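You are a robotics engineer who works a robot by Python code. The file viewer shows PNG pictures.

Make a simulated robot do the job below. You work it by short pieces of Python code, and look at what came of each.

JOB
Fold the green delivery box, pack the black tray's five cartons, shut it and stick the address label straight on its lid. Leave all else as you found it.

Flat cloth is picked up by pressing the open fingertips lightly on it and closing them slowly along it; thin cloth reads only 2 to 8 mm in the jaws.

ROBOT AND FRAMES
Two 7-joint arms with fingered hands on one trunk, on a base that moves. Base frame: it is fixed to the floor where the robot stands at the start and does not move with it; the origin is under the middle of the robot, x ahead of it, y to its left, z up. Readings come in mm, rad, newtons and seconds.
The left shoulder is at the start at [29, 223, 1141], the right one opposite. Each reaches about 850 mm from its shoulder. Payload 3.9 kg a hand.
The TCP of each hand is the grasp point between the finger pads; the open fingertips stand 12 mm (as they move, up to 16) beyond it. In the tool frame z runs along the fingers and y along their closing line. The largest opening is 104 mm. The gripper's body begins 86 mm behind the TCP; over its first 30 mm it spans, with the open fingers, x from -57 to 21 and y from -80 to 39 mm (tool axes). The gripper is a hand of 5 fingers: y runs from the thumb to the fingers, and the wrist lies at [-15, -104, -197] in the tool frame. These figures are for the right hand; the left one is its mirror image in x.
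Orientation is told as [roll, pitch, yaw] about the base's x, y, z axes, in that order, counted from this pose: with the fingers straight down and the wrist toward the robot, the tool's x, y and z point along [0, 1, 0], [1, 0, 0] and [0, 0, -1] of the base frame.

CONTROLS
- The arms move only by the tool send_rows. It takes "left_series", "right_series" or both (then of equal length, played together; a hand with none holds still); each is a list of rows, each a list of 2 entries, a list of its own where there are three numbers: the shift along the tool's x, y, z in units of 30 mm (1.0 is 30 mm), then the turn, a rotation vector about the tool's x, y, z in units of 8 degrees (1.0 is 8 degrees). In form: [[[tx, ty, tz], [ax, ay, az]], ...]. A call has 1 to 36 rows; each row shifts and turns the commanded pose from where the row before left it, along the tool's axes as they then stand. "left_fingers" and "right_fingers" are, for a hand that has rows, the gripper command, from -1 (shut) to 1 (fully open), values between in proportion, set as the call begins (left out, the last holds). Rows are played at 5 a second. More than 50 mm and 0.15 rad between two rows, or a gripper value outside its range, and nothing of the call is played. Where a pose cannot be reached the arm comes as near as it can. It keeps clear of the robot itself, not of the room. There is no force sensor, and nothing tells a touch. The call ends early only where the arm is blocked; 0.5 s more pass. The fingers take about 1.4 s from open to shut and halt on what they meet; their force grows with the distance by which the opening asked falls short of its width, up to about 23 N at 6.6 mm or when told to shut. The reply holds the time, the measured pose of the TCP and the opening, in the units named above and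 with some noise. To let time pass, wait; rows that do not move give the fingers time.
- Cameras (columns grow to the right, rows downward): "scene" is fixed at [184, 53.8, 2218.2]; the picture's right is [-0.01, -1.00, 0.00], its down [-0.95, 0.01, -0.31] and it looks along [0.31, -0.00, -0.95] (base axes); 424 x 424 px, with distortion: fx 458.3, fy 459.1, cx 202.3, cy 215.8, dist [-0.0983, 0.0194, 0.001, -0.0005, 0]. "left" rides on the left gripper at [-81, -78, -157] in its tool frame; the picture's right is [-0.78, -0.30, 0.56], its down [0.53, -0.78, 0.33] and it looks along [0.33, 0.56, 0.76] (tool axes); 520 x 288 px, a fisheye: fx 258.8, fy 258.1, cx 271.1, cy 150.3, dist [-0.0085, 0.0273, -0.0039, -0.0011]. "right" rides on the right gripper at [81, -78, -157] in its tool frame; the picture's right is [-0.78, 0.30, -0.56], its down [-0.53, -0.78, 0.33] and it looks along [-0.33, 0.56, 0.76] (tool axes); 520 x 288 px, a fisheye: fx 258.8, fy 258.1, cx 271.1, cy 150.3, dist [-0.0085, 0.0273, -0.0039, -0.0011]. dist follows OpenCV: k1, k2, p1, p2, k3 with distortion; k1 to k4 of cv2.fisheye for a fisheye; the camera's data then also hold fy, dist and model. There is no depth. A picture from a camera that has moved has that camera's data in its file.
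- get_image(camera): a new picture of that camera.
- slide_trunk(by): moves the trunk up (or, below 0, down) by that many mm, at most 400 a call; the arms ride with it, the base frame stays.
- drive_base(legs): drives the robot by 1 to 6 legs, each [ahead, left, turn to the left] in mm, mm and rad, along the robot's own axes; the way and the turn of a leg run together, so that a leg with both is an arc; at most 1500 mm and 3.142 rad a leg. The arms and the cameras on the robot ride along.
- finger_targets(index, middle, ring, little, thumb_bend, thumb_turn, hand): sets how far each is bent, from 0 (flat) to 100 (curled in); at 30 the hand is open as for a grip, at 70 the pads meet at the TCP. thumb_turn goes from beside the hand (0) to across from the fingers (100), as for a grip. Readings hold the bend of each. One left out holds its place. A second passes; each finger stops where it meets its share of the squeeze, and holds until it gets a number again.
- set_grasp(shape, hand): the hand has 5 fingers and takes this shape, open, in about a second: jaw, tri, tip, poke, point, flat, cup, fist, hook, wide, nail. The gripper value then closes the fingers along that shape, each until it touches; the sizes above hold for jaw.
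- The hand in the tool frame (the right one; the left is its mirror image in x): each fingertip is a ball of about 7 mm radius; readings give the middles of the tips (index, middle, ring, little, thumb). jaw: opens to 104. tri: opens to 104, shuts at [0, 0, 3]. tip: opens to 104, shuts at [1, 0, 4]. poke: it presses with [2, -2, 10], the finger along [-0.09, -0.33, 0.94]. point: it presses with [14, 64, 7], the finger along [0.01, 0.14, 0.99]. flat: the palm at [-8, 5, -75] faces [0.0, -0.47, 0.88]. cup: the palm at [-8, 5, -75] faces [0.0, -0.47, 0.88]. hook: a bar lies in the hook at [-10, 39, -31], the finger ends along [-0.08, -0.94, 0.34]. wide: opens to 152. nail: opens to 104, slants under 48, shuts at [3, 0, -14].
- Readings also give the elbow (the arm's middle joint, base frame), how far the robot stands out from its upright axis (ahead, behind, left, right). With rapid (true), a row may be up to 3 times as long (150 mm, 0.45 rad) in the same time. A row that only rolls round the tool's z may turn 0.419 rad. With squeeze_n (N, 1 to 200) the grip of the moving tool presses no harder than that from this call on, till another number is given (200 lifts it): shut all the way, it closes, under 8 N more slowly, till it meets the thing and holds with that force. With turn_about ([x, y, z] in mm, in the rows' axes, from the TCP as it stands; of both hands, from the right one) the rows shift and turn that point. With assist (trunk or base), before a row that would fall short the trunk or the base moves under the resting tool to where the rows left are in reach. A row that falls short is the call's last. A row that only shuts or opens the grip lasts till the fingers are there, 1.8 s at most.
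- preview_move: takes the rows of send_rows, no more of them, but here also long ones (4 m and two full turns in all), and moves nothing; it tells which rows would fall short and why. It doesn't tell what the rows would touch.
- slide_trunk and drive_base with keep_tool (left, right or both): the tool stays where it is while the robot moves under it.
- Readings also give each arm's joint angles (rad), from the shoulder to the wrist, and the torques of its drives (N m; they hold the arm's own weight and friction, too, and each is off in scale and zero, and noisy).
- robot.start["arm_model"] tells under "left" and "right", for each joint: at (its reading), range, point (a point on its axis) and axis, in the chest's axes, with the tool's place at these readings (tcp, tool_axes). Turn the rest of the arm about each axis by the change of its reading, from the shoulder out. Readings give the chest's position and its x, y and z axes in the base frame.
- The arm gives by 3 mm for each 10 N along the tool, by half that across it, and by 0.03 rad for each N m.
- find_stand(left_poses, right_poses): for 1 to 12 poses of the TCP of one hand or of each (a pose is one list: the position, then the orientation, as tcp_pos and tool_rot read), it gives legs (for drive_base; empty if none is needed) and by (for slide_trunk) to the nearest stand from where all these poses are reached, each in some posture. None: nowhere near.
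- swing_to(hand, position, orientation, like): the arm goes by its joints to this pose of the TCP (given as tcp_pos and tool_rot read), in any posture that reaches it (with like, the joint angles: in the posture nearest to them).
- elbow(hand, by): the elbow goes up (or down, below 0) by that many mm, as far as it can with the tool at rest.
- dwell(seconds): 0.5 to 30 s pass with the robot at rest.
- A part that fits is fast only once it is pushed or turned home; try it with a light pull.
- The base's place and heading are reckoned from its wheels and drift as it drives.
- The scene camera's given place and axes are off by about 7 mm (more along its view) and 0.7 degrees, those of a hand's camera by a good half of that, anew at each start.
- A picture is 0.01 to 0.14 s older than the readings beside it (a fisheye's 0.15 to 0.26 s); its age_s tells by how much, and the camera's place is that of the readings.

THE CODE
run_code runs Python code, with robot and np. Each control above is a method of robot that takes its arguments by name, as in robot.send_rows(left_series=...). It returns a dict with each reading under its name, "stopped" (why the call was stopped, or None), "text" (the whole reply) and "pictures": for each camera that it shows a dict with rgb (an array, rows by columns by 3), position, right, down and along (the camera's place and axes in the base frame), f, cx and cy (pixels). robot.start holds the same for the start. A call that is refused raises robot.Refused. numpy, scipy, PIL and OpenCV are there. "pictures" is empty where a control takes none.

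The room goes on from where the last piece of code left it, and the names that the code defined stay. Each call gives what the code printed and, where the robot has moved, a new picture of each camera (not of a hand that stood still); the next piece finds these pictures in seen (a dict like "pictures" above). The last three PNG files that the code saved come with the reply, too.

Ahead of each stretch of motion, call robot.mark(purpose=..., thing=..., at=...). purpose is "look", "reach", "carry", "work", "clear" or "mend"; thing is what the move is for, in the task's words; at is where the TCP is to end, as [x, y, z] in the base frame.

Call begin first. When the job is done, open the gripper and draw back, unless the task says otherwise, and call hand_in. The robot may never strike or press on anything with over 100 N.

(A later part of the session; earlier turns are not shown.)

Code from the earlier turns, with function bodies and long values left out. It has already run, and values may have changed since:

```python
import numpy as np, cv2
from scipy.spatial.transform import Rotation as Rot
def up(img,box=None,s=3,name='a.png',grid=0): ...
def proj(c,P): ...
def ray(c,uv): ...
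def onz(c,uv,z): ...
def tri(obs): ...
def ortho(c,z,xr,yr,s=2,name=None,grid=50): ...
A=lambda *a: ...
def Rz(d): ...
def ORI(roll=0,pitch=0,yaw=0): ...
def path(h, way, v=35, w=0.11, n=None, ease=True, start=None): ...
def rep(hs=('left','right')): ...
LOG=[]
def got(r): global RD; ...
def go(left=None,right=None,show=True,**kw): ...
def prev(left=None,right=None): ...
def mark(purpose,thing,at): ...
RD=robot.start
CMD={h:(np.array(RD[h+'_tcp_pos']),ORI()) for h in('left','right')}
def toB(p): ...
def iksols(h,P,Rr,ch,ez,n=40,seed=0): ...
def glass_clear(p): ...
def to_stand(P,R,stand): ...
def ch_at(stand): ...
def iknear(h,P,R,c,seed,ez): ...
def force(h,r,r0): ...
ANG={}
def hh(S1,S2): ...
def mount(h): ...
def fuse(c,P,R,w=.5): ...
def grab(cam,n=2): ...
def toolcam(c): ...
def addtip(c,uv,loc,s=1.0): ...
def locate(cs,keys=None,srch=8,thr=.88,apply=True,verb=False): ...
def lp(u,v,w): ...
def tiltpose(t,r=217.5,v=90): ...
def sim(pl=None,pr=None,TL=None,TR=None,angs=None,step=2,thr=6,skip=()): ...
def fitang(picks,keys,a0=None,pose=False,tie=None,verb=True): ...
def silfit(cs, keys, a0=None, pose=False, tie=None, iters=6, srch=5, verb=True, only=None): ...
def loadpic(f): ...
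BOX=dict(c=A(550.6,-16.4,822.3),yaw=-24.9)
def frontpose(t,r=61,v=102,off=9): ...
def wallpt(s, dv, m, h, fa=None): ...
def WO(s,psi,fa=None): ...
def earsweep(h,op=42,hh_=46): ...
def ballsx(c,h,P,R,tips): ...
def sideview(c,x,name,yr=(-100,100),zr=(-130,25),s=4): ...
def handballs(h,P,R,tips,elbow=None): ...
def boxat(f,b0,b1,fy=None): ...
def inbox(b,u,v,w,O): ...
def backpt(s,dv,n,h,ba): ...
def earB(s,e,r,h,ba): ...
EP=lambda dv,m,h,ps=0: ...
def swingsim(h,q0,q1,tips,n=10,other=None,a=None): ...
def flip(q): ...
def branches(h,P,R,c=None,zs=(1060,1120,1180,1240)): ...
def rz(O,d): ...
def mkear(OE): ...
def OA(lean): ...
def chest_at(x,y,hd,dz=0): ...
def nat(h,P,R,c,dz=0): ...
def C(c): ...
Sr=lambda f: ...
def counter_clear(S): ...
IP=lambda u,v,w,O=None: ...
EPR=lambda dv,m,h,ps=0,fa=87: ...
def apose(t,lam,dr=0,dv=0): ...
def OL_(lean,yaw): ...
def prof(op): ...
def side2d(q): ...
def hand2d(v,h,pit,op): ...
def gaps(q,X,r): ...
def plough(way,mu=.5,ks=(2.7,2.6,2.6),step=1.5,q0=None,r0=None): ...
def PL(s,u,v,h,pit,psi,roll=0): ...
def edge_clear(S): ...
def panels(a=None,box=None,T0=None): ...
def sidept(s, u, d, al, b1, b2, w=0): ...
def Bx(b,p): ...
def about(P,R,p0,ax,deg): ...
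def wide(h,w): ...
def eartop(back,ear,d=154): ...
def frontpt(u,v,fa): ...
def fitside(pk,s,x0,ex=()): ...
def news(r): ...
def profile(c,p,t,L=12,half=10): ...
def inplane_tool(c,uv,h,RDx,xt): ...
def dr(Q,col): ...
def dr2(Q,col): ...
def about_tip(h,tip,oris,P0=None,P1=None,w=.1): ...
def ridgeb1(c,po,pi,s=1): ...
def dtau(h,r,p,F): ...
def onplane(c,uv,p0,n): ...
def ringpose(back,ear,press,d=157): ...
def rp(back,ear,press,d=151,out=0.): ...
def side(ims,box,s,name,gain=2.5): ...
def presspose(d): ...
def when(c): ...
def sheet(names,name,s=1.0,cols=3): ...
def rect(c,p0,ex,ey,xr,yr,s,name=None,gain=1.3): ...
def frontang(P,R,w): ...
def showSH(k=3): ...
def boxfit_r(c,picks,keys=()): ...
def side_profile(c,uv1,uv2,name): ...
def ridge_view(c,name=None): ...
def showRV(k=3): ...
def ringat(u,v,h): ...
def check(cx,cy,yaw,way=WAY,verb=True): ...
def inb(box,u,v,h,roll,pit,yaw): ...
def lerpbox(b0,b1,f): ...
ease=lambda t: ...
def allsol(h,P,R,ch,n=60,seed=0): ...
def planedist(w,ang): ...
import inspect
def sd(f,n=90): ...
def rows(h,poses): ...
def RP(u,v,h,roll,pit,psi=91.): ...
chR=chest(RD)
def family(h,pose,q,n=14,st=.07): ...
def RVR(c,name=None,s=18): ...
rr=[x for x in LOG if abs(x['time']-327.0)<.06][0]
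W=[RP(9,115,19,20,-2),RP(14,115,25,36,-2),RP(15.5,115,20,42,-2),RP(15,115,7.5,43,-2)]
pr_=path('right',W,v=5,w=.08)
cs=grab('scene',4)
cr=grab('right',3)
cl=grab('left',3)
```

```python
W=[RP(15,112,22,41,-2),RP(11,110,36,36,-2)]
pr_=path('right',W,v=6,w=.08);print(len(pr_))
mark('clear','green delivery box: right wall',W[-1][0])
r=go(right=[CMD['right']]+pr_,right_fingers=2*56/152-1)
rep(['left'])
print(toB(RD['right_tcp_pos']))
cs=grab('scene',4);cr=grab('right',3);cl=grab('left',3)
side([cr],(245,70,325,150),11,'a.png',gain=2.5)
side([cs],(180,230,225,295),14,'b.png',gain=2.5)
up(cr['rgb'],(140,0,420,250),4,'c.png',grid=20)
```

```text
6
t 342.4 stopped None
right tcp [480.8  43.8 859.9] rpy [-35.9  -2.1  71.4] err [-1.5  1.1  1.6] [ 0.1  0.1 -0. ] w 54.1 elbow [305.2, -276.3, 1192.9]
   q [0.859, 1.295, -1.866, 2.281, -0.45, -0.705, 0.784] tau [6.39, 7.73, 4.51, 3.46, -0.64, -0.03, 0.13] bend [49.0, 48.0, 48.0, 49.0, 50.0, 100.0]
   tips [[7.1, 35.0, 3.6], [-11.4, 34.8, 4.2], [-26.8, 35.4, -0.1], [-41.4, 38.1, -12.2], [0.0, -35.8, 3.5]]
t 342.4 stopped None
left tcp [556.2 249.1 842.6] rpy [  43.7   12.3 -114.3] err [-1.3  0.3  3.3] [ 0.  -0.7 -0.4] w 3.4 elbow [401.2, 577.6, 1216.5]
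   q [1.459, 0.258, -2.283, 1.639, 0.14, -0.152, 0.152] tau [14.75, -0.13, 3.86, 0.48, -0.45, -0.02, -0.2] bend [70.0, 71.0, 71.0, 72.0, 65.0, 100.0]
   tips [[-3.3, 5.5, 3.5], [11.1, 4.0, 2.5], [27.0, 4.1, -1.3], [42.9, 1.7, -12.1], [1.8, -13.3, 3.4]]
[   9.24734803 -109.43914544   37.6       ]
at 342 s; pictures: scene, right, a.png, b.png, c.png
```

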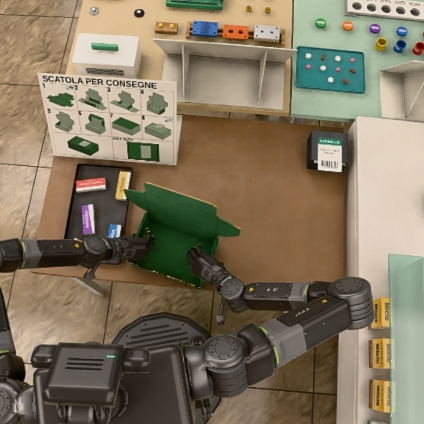

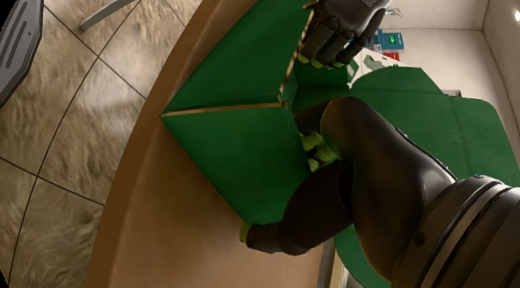

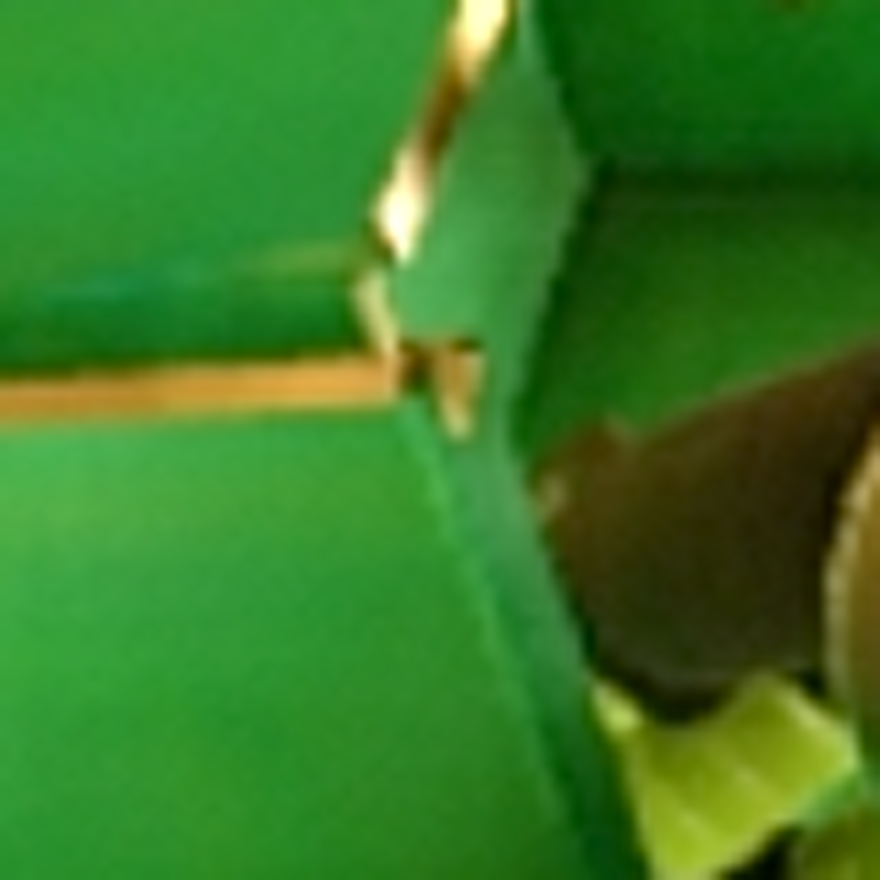

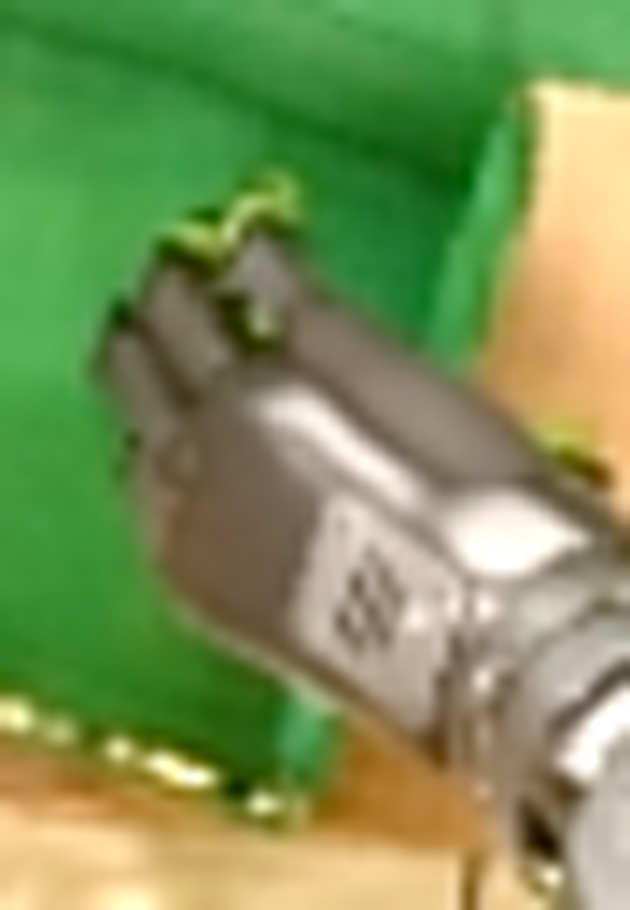

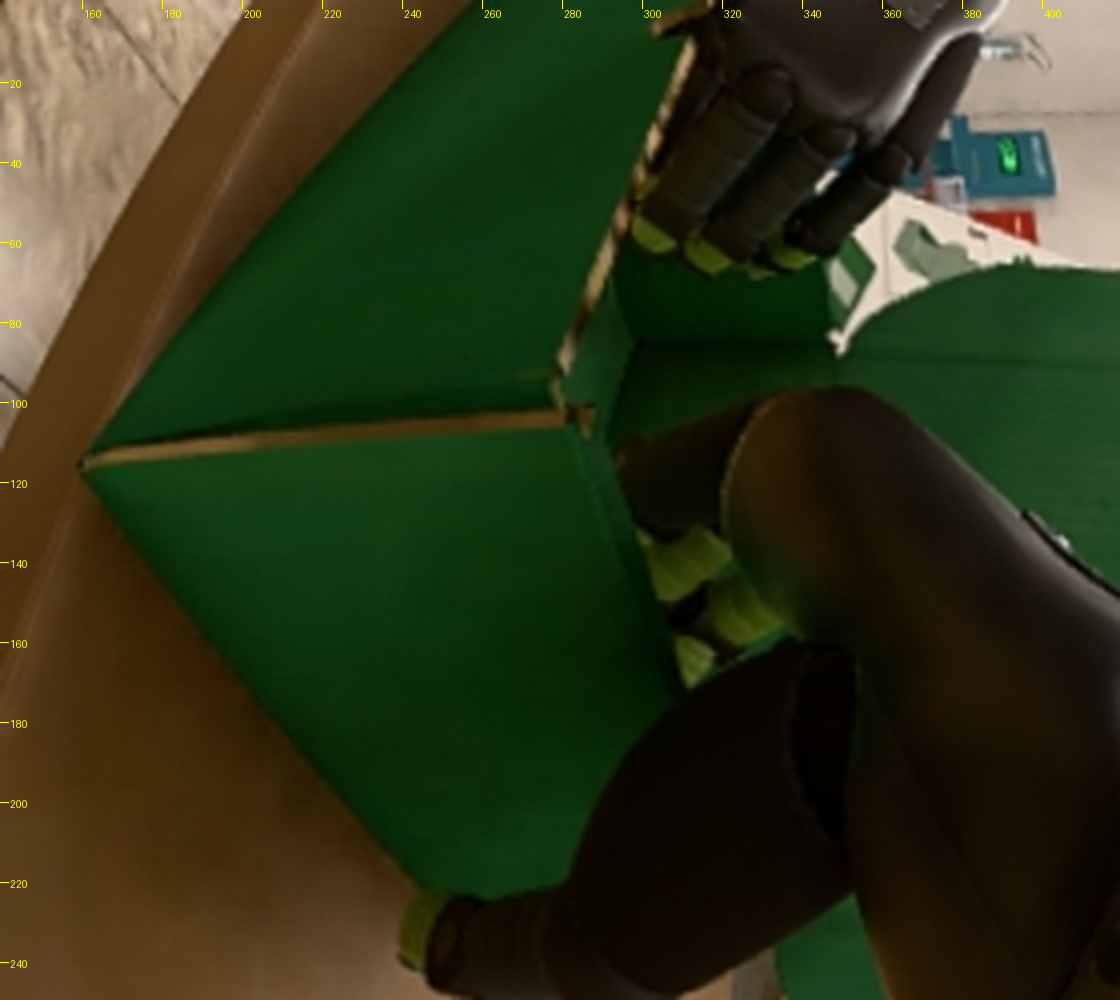

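```python
up(cs['rgb'],(110,170,260,300),7,'c.png',grid=10)
pk=[(cr,(159.5,116.5),'base',-77.5,-118.5),(cr,(280,93),'front',-154,-114.5),(cr,(350,86.5),'back',155,114.5),(cr,(298,85),'base',75,109.5),(cl,(342.8,105.5),'base',-77.5,118.5),(cl,(286,233.5),'base',77,118.5),(cr,(281,103),'outR',-77,-195)]
a,bx=fitang(pk,['back','front'],a0=dict(ANG,outR=90,rollR=180),pose=True);print(bx)
BOX.update(c=bx['c'].copy(),yaw=float(bx['yaw']))
o=RVR(cr,'a.png',s=30)
showRV(4)
```

```text
{'back': 84.1, 'front': 85.7} [-0.9 -0.2 -0.3] res [-0.1 -1.  -0.8  0.3 -1.6  0.  -1.1  1.5  0.3 -0.2  1.1 -0.5  1.4  0.4]
{'c': array([507.89814104, 150.07064502, 822.3       ]), 'yaw': np.float64(-19.89247497178676)}
at 342 s; pictures: c.png, a.png
```

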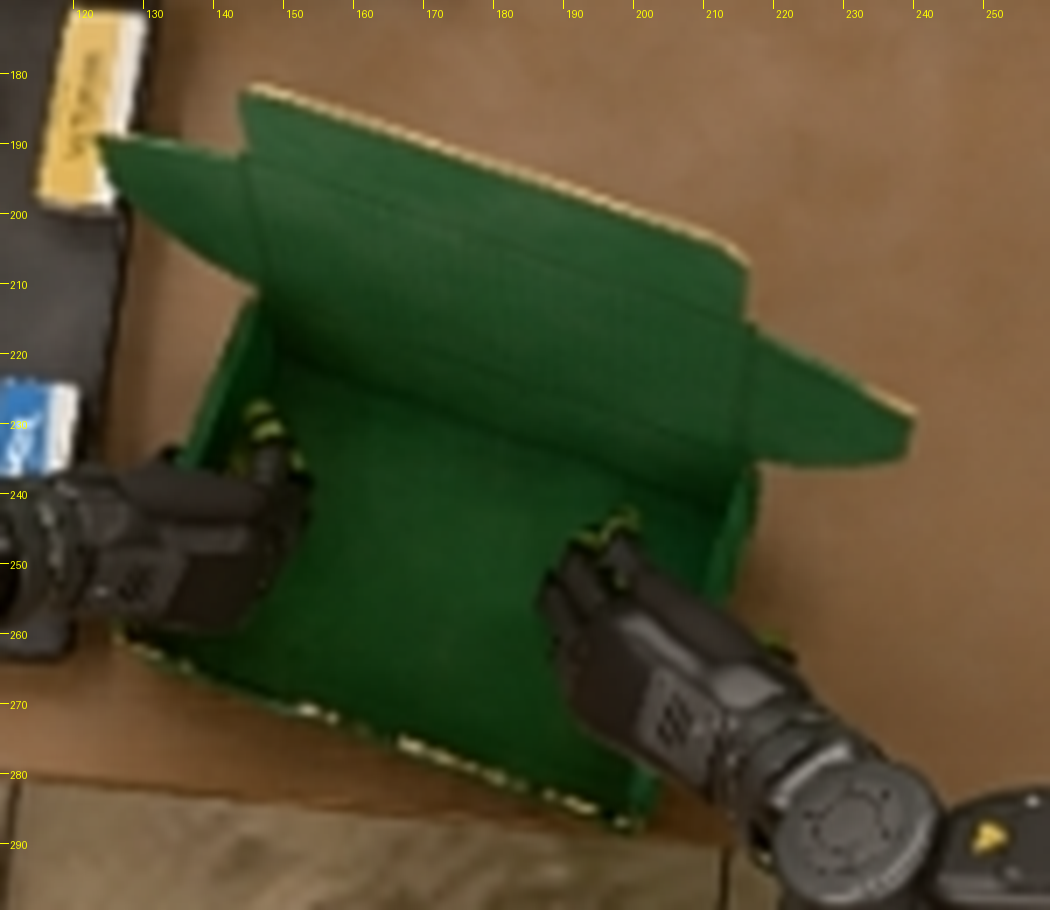

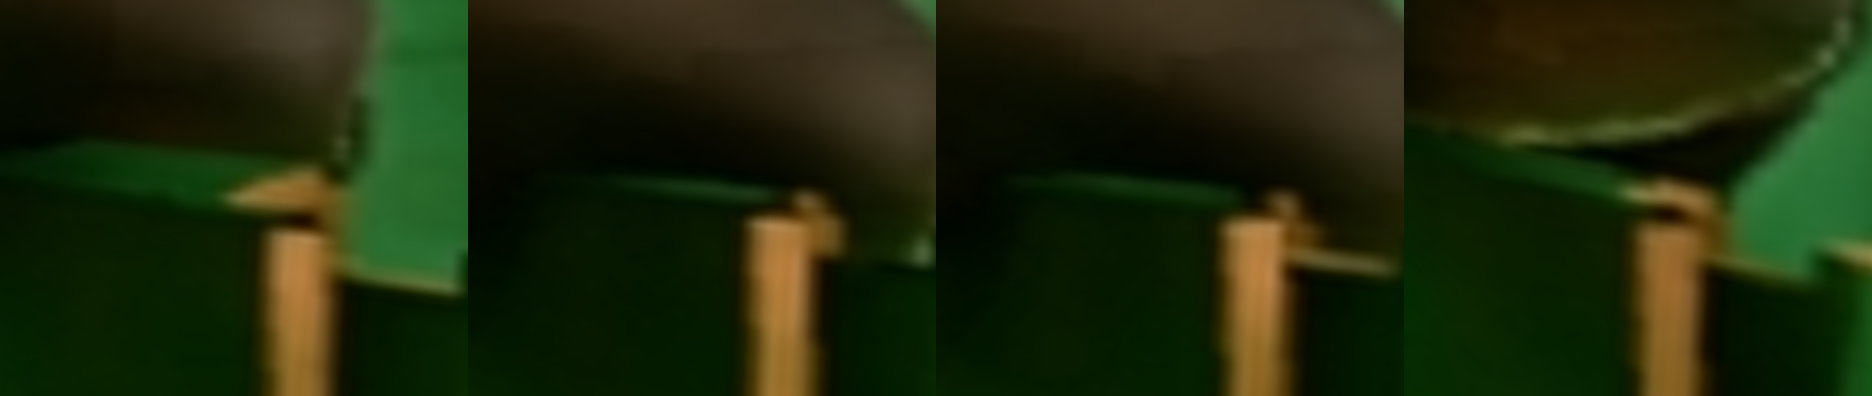

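```python
from PIL import Image
L_=np.asarray(Image.open('a.png').convert('RGB'))
RVR(cr,'b.png',s=18)
R_=np.asarray(Image.open('b.png').convert('RGB'))[:,::-1]
hgt=min(L_.shape[0],R_.shape[0])
Image.fromarray(np.hstack([L_[:hgt,:468],L_[:hgt,-468:],R_[:hgt]])).save('a.png')
print(toB(C(cr)['position']) if isinstance(C(cr),dict) else C(cr))
```

```text
[-145.83455103 -200.60102142  118.35811094]
at 342 s; pictures: b.png, a.png
```

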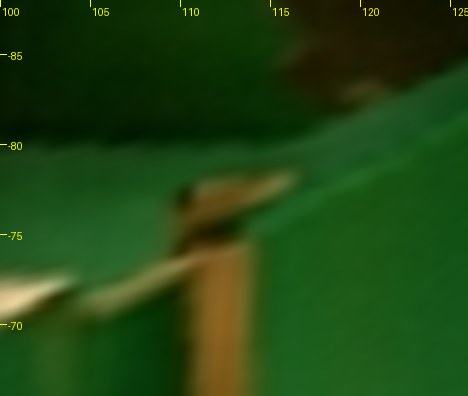

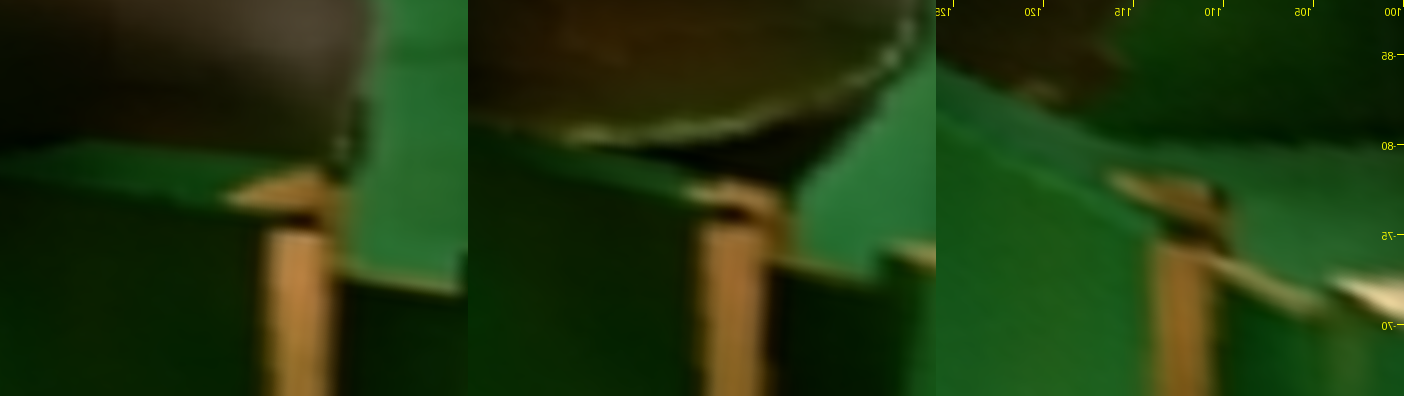

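```python
cs=grab('scene',6)
up(cs['rgb'],(58,158,142,268),10,'a.png',grid=10)
up(cl['rgb'],(300,110,520,288),5,'b.png',grid=10)
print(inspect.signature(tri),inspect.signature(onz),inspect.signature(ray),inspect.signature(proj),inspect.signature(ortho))
print([k for k in robot.start['pictures']])
up(robot.start['pictures']['scene']['rgb'],(58,158,142,278),9,'c.png',grid=10)
```

```text
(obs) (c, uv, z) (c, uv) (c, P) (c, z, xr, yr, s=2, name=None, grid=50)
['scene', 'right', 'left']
at 342 s; pictures: a.png, b.png, c.png
```

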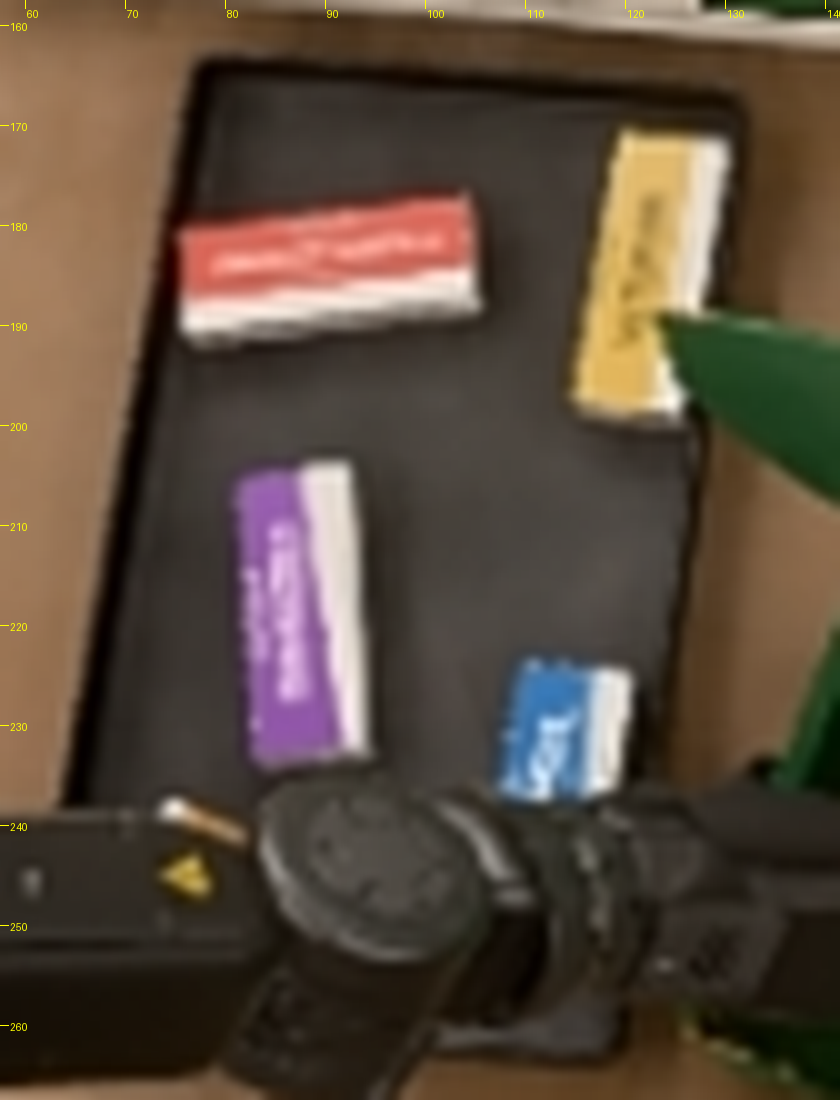

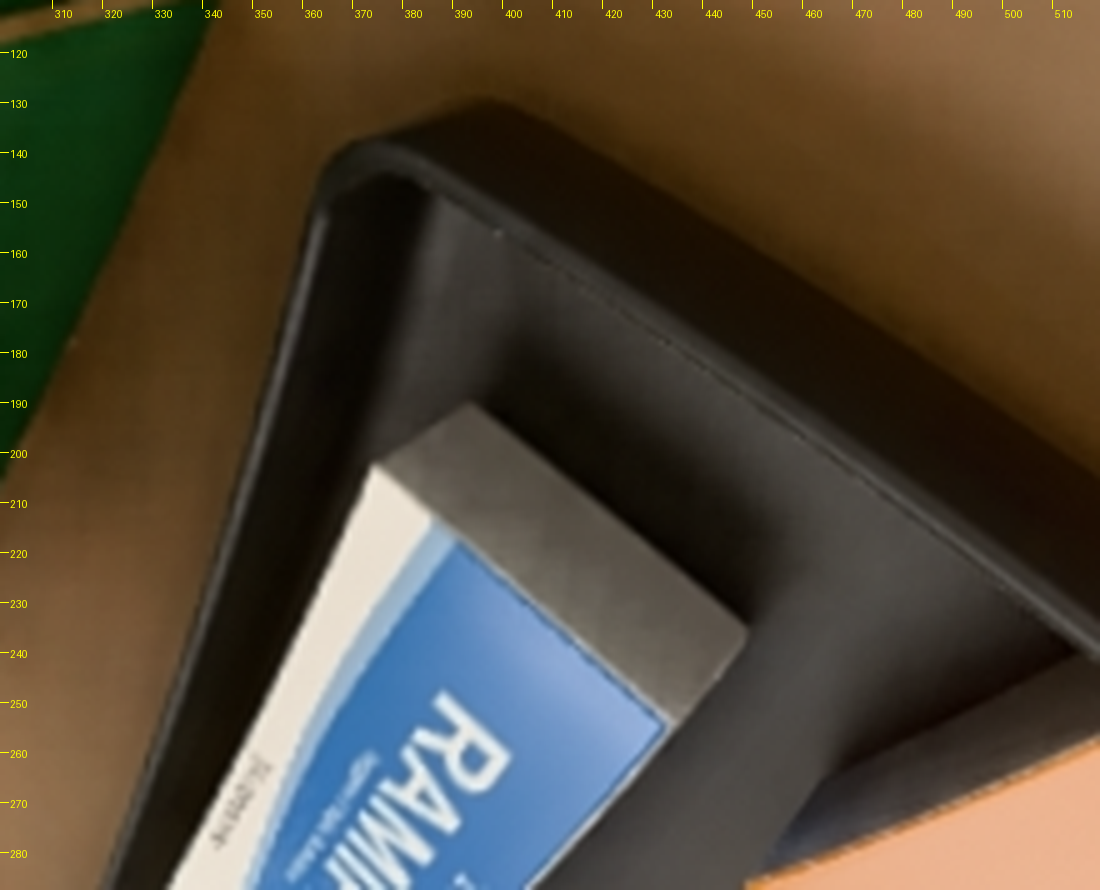

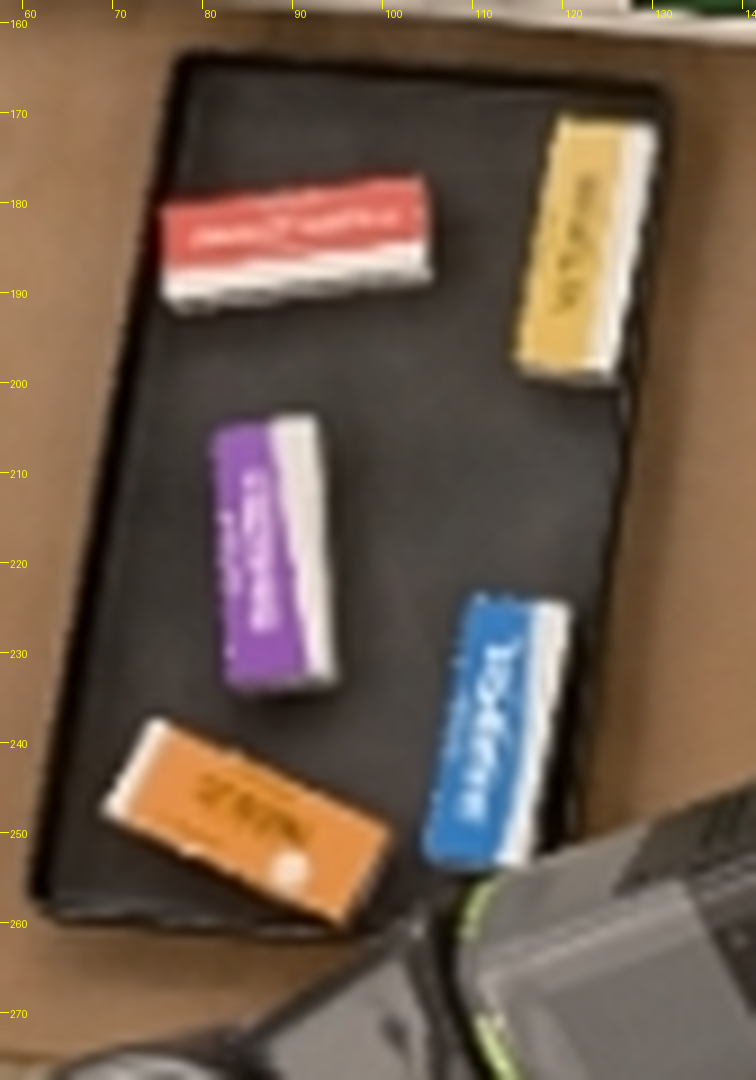

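```python
print('blue near-right top',tri([(cl,(374.3,202)),(cs,(116,254))]))
print('blue near-left top',tri([(cl,(434.5,254.7)),(cs,(104.3,253))]))
print('orange',tri([(cl,(448.5,286)),(cs,(101,250))]))
# the end face: bottom corners lie straight under the top ones
def vert(c,top,bot,zb):
    pb=onz(c,bot,zb);best=min(np.arange(zb+5,zb+60,.1),key=lambda z:np.linalg.norm(onz(c,top,z)[:2]-pb[:2]))
    return pb.round(1),onz(c,top,best).round(1)
for zb in (822,824,826):
    print(zb,vert(cl,(374.3,202),(393.7,190),zb),vert(cl,(434.5,254.7),(449.3,236),zb))
for z in (840,845,850):
    print(z,'rim',[onz(cl,p,z).round() for p in [(365,148),(345,215),(321,286),(385,144),(520,238)]])
print('foot',[onz(cl,p,820.5).round() for p in [(398,129),(460,165),(520,203)]])
print('floor edge',[onz(cl,p,823).round() for p in [(386,152),(377,180)]])
```

```text
blue near-right top (array([522.58292663, 320.3647226 , 820.48547459]), [0.8, 0.8])
blue near-left top (array([528.46141767, 360.70715739, 817.42515286]), [2.1, 2.1])
orange (array([538.29253115, 374.05551928, 818.4529553 ]), [4.5, 4.5])
822 (array([506.3, 330.1, 822. ]), array([506. , 329.8, 836.8])) (array([510.5, 364.8, 822. ]), array([510.6, 365.2, 836.4]))
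824 (array([504.7, 331.1, 824. ]), array([504.4, 330.8, 838.5])) (array([508.8, 365. , 824. ]), array([508.9, 365.4, 838.1]))
826 (array([503. , 332.1, 826. ]), array([502.9, 331.7, 840.1])) (array([507.1, 365.3, 826. ]), array([507.1, 365.7, 839.8]))
840 rim [array([481., 321., 840.]), array([522., 317., 840.]), array([603., 310., 840.]), array([475., 330., 840.]), array([480., 388., 840.])]
845 rim [array([478., 325., 845.]), array([516., 321., 845.]), array([592., 314., 845.]), array([472., 334., 845.]), array([477., 387., 845.])]
850 rim [array([475., 329., 850.]), array([510., 325., 850.]), array([580., 319., 850.]), array([469., 337., 850.]), array([473., 387., 850.])]
foot [array([477., 324., 820.]), array([479., 356., 820.]), array([480., 384., 820.])]
floor edge [array([489., 322., 823.]), array([506., 320., 823.])]
at 342 s; pictures: none, as the robot has not moved
```

```python
s0=robot.start['pictures']['scene']
for z in (825,838,845):
    print(z,[onz(cs,p,z).round() for p in [(116,254),(104.3,253),(109.5,223.5),(120.6,224.5)]],[onz(C(cs),p,z).round() for p in [(116,254),(104.3,253)]],[onz(C(cl),p,z).round() for p in [(374.3,202),(434.5,254.7)]])
print(tri([(C(cl),(374.3,202)),(C(cs),(116,254))]),tri([(C(cl),(434.5,254.7)),(C(cs),(104.3,253))]),tri([(C(cl),(448.5,286)),(C(cs),(101,250))]))
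for zb in (822,824,826):
    print(zb,vert(C(cl),(374.3,202),(393.7,190),zb),vert(C(cl),(434.5,254.7),(449.3,236),zb))
sd(C,60)
```

```text
825 [array([522., 320., 825.]), array([526., 357., 825.]), array([622., 346., 825.]), array([618., 310., 825.])] [array([509., 332., 825.]), array([512., 369., 825.])] [array([517., 321., 825.]), array([522., 362., 825.])]
838 [array([519., 318., 838.]), array([522., 354., 838.]), array([618., 343., 838.]), array([614., 307., 838.])] [array([506., 330., 838.]), array([509., 367., 838.])] [array([505., 328., 838.]), array([509., 364., 838.])]
845 [array([517., 316., 845.]), array([521., 353., 845.]), array([616., 341., 845.]), array([612., 306., 845.])] [array([504., 328., 845.]), array([508., 365., 845.])] [array([498., 332., 845.]), array([502., 365., 845.])]
(array([505.13725985, 329.01332315, 838.72237995]), [0.7, 0.7]) (array([508.55345833, 365.24989807, 839.52750114]), [1.0, 1.0]) (array([519.03163825, 377.2410221 , 838.0364803 ]), [0.2, 0.2])
822 (array([506.1, 328.1, 822. ]), array([505.9, 327.8, 837.2])) (array([510.5, 363.6, 822. ]), array([510.6, 364. , 836.8]))
824 (array([504.5, 329.1, 824. ]), array([504.2, 328.8, 838.9])) (array([508.8, 363.8, 824. ]), array([508.9, 364.2, 838.5]))
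826 (array([502.9, 330.1, 826. ]), array([502.6, 329.8, 840.6])) (array([507.1, 364.1, 826. ]), array([507.2, 364.5, 840.2]))
C ('corr', 'CAL', 'Rz', 'SCN', 'A') ('c', 'd', 'Q', 'o', 'k') (None, 'name', 'scene', 2, 480, 0, 'position', 1, ('right', 'down', 'along'))
RESUME  | LOAD_GLOBAL corr + NULL | LOAD_FAST c | LOAD_GLOBAL CAL | LOAD_FAST c | LOAD_CONST 'name' | BINARY_SUBSC  | BINARY_SUBSC  | CALL  | STORE_FAST d | LOAD_FAST c | LOAD_CONST 'name' | BINARY_SUBSC  | LOAD_CONST 'scene' | COMPARE_OP bool(==) | POP_JUMP_IF_ to L3 | LOAD_GLOBAL Rz + NULL | LOAD_GLOBAL SCN | LOAD_CONST 2 | BINARY_SUBSC  | CALL  | STORE_FAST Q | LOAD_GLOBAL A + NULL | LOAD_CONST 480 | LOAD_CONST 0 | LOAD_CONST 0 | CALL  | STORE_FAST_L o, o | LOAD_FAST_LO Q, d | LOAD_CONST 'position' | BINARY_SUBSC  | LOAD_FAST o | BINARY_OP - | BINARY_OP @ | BINARY_OP + | LOAD_GLOBAL A + NULL | LOAD_GLOBAL SCN | LOAD_CONST 0 | BINARY_SUBSC  | LOAD_GLOBAL SCN | LOAD_CONST 1 | BINARY_SUBSC  | LOAD_CONST 0 | CALL  | BINARY_OP + | LOAD_FAST d | LOAD_CONST 'position' | STORE_SUBSCR  | LOAD_CONST ('right', 'down', 'along') | GET_ITER  | FOR_ITER to L2 | STORE_FAST_L k, Q | LOAD_FAST_LO d, k | BINARY_SUBSC  | BINARY_OP @ | LOAD_FAST_LO d, k | STORE_SUBSCR  | JUMP_BACKWAR to L1 | END_FOR  | POP_TOP
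at 342 s; pictures: none, as the robot has not moved
```

```python
CP={'yellow':[(119.6,170.3),(130.5,171.2),(125.6,198.8),(114.4,197.8)],'red':[(75.3,180.4),(104.4,176.7),(105.5,187.6),(75.8,191)],'purple':[(81,204.9),(92.6,203.7),(94.6,232.5),(82.8,233.9)],'blue':[(109.4,223.3),(120.7,224.3),(116,254),(104.3,253)],'orange':[(74.5,237.3),(101,250),(95.5,260.3),(68.8,247.5)]}
CT={}
for k,v in CP.items():
    P=np.array([onz(C(cs),p,838.7) for p in v]);e=[P[(i+1)%4]-P[i] for i in range(4)];L=[np.linalg.norm(x) for x in e]
    d=(e[0]-e[2]) if L[0]>L[1] else (e[1]-e[3]);an=(np.degrees(np.arctan2(d[1],d[0]))+90)%180-90
    CT[k]=(P.mean(0),an);print(k,P.mean(0).round(1),round(an,1),np.round(L,1))
for nm,p in dict(farR=(131.5,167),farL=(77,163.5),nearL=(60.5,259),nearR=(119.5,263.5),midR=(126.3,215),yR=(130.7,185)).items(): print(nm,onz(C(cs),p,840).round())
print([onz(C(cl),p,840).round(1) for p in [(364.5,153),(346,215),(323,286),(383,146),(520,241)]])
ortho(C(cs),839,(460,820),(270,520),s=3,name='a.png',grid=20)
```

```text
yellow [737.5 318.8 838.7] -7.3 [36.5 97.1 36.8 97. ]
red [741.  425.5 838.7] -83.6 [96.7 38.9 97.9 37.6]
purple [622.1 425.8 838.7] 7.4 [37.8 97.2 37.7 97.9]
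blue [555.6 342.5 838.7] -6.5 [36.5 96.7 37.  97. ]
orange [523.5 428.6 838.7] 64.4 [96.5 36.1 96.6 36.5]
farR [798. 292. 840.]
farL [814. 475. 840.]
nearL [491. 503. 840.]
nearR [475. 317. 840.]
midR [632. 302. 840.]
yR [734. 292. 840.]
[array([483.3, 319. , 840. ]), array([522.2, 315. , 840. ]), array([602.3, 309.4, 840. ]), array([476. , 327.4, 840. ]), array([480.7, 388.3, 840. ])]
at 342 s; pictures: a.png
```

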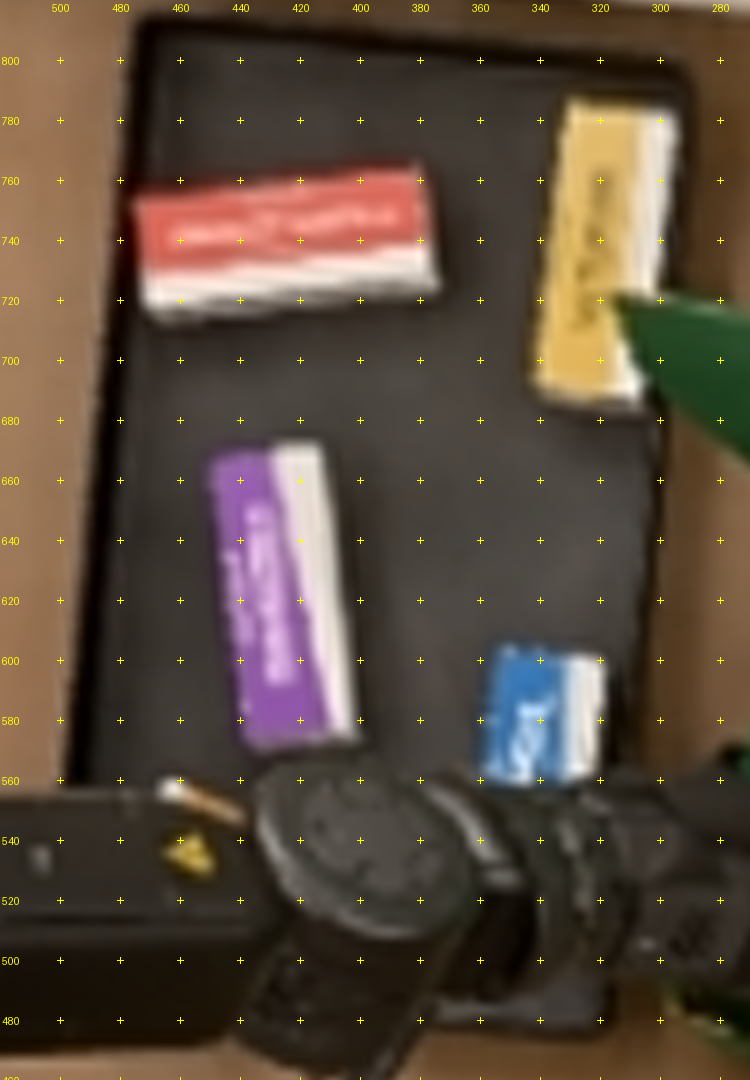

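```python
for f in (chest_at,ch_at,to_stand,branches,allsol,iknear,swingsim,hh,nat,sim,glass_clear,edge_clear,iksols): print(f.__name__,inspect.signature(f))
sd(chest_at,80);sd(ch_at,80)
print(chR)
print(sorted({(round(x['chest position'][2]),round((Rz(-np.degrees(x['robot x, y, heading'][2]))@(np.array(x['chest position'])-A(*x['robot x, y, heading'][:2],0)))[0]),round(x['chest axes'][0][2],2)) for x in LOG+[robot.start] if 'chest position' in x}))
S=handballs('right',np.zeros(3),np.eye(3),RD['right_fingertips']);print([(n,c.round().tolist(),r) for n,c,r in S])
```

```text
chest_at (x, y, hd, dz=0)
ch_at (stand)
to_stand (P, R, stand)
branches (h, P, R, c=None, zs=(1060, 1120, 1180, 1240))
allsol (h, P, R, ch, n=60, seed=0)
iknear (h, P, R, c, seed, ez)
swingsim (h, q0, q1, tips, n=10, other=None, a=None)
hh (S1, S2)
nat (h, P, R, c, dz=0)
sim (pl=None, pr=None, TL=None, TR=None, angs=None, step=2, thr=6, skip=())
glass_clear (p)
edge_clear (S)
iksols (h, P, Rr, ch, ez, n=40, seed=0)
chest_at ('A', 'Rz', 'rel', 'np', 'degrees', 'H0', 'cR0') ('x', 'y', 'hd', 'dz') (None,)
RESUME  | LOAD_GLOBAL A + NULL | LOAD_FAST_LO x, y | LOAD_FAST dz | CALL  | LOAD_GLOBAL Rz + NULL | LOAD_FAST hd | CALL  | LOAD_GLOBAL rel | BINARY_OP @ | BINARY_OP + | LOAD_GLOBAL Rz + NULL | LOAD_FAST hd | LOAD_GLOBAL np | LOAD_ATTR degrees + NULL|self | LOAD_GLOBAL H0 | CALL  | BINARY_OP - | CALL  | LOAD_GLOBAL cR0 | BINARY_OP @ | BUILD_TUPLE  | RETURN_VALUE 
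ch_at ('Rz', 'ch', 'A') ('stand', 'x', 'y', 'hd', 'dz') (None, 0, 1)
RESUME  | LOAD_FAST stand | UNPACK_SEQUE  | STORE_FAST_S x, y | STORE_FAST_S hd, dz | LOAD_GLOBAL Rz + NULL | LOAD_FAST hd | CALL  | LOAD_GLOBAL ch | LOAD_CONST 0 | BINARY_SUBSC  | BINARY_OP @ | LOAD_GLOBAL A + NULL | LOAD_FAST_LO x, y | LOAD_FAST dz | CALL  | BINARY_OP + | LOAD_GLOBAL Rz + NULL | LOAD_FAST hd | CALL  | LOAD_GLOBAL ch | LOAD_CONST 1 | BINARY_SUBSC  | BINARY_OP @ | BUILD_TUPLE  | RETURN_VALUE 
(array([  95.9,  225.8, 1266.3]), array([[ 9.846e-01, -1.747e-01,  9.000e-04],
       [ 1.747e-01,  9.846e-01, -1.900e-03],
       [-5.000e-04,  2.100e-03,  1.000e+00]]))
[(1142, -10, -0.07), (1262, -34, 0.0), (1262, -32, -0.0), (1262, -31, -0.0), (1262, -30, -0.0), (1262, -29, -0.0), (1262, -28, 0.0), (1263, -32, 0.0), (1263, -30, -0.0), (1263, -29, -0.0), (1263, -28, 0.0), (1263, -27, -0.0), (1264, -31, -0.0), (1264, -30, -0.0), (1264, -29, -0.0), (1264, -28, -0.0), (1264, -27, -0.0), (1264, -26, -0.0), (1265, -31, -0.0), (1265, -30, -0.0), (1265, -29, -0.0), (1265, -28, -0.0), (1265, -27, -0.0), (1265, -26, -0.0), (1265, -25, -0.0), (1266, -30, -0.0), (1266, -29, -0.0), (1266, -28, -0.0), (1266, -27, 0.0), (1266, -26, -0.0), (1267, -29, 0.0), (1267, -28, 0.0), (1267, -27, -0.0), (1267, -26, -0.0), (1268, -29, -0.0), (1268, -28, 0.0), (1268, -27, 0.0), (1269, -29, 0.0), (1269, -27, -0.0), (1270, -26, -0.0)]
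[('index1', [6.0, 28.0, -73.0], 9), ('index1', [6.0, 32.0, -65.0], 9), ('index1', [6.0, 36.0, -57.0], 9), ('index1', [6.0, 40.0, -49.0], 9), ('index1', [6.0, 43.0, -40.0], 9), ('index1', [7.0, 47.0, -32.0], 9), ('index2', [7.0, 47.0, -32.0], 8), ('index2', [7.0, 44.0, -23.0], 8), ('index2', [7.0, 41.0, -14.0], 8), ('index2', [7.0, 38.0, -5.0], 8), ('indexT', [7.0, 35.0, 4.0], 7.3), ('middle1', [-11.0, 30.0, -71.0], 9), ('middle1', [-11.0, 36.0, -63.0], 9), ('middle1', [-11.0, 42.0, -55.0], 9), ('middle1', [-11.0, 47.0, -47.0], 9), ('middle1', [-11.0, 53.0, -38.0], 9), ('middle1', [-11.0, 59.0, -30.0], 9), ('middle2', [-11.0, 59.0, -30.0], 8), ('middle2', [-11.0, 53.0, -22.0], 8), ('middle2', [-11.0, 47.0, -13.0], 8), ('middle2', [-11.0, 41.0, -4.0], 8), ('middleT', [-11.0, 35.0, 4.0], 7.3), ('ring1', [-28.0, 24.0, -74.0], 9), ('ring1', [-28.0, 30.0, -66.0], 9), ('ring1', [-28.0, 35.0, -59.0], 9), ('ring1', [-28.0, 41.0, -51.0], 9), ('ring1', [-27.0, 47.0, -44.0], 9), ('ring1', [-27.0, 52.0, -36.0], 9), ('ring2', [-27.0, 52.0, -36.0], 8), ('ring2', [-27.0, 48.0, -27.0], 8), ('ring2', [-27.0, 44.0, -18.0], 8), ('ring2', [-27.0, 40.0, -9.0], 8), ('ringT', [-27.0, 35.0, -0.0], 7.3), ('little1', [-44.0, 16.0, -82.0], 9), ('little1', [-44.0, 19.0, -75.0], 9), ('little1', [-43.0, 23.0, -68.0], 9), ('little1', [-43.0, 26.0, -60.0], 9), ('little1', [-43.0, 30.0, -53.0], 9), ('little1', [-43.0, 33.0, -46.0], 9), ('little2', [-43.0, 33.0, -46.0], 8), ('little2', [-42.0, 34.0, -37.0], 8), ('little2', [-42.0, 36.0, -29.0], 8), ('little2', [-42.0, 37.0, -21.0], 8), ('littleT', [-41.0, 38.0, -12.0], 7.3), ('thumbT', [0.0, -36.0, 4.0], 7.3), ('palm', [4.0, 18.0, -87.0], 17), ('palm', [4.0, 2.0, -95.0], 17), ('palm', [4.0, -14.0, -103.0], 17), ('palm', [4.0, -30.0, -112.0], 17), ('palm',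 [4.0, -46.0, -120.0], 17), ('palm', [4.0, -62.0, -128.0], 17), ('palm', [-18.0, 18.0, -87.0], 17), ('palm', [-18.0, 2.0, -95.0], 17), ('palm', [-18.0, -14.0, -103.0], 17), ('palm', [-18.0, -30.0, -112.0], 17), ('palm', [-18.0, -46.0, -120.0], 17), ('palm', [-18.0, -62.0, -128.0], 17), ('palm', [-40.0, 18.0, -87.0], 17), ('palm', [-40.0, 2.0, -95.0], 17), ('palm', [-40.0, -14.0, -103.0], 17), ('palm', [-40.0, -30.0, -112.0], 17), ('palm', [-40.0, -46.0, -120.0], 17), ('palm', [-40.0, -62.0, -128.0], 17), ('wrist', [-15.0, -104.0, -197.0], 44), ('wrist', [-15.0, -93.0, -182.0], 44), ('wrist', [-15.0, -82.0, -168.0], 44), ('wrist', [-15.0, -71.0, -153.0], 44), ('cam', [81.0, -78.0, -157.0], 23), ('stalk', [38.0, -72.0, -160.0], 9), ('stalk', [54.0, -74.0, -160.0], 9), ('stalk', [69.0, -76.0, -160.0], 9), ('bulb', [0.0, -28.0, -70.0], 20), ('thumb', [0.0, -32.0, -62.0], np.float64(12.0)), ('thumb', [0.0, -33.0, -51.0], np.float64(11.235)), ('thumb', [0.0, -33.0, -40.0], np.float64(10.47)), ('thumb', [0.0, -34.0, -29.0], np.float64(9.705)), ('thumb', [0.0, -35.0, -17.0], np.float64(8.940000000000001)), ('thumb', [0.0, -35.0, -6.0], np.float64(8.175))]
at 342 s; pictures: none, as the robot has not moved
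```

```python
def chest2(x,y,hd,dz):
    t=dz/120.;p=np.radians(4*(1-t))
    return (A(x,y,1142+123*t)+Rz(hd)@A(-10-18*t,0,0),Rz(hd)@Rot.from_rotvec([0,p,0]).as_matrix())
def lidfr(al,back=84.):
    al=np.radians(al);b=np.radians(back)
    return A(76.5+78.5*np.cos(b),0,78.5*np.sin(b)),A(-np.cos(al),0,np.sin(al)),A(-np.sin(al),0,-np.cos(al))
def FP(s,al,th,m=10,g=20,sp=108,dp=38,box=None,back=84.,off=0):
    box=box or BOX;H,es,ni=lidfr(al,back);th,m,g=np.radians([th,m,g]);V=A(0,s,0)
    ed=V*np.cos(th)+ni*np.sin(th);no=-ni*np.cos(th)+V*np.sin(th)
    z0=-(es*np.cos(g)+ed*np.sin(g));z=z0*np.cos(m)-no*np.sin(m);y=no*np.cos(m)+z0*np.sin(m)
    Q=Rz(box['yaw']);R=Q@np.c_[np.cross(y,z),y,z]
    return box['c']+Q@(H+sp*es+107*V+dp*ed)-R[:,2]*(3+off),R
NB={'c':A(590,70,822.3),'yaw':-6.}
qL0=np.array(robot.start['left_joint angles']);qR0=np.array(robot.start['right_joint angles']);print(qL0,qR0,robot.start['left_tcp_pos'],robot.start['left_tool_rot'])
def wristd(h,P,R,c):
    w=P+R@A(15 if h=='left' else -15,-104,-197);sh=c[0]+c[1]@A(31,223 if h=='left' else -223,0);return round(np.linalg.norm(w-sh))
keys=[('left',k,(CT[k][0]*[1,1,0]+A(0,0,835),ORI(0,0,y))) for k,y in dict(orange=-25.6,purple=-82.6,red=6.4,yellow=-97.3,blue=-6.5).items()]
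keys+=[('left','place',inb(NB,0,-34,14,0,0,-90)),('left','over',inb(NB,0,-34,115,0,0,-90))]
for h,s in(('left',1),('right',-1)):
    keys+=[(h,'f0',FP(s,95,0,0,box=NB)),(h,'f1',FP(s,88,100,20,box=NB)),(h,'f2',FP(s,42,100,22,box=NB))]
keys+=[('right','label',(A(768,-350,894),ORI(0,-62,-6))),('right','stick',inb(NB,-45,0,96,0,-58,0))]
for st in [(108,120,-6,0),(108,120,-6,120),(125,150,-6,60),(125,150,-6,120),(122,235,10,120)]:
    c=chest2(*st);print(st,[(k,wristd(h,*p,c)) for h,k,p in keys])
```

```text
[ 1.822  0.393 -1.285  1.637 -1.99   1.686 -1.984] [ 0.286  1.866  0.119  2.295  1.564 -1.155  0.806] [532.4, 45.9, 1109.6] [0.003, 0.0, 0.0]
(108, 120, -6, 0) [('orange', 338), ('purple', 520), ('red', 504), ('yellow', 628), ('blue', 322), ('place', 513), ('over', 502), ('f0', 474), ('f1', 453), ('f2', 307), ('f0', 474), ('f1', 454), ('f2', 307), ('label', 556), ('stick', 353)]
(108, 120, -6, 120) [('orange', 408), ('purple', 574), ('red', 560), ('yellow', 678), ('blue', 397), ('place', 569), ('over', 536), ('f0', 492), ('f1', 468), ('f2', 386), ('f0', 492), ('f1', 469), ('f2', 386), ('label', 635), ('stick', 446)]
(125, 150, -6, 60) [('orange', 345), ('purple', 519), ('red', 509), ('yellow', 631), ('blue', 340), ('place', 536), ('over', 513), ('f0', 466), ('f1', 456), ('f2', 349), ('f0', 467), ('f1', 433), ('f2', 320), ('label', 594), ('stick', 374)]
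(125, 150, -6, 120) [('orange', 386), ('purple', 550), ('red', 541), ('yellow', 659), ('blue', 382), ('place', 566), ('over', 533), ('f0', 480), ('f1', 468), ('f2', 391), ('f0', 480), ('f1', 445), ('f2', 365), ('label', 635), ('stick', 425)]
(122, 235, 10, 120) [('orange', 422), ('purple', 591), ('red', 598), ('yellow', 719), ('blue', 444), ('place', 656), ('over', 628), ('f0', 561), ('f1', 568), ('f2', 478), ('f0', 449), ('f1', 377), ('f2', 311), ('label', 641), ('stick', 373)]
at 342 s; pictures: none, as the robot has not moved
```

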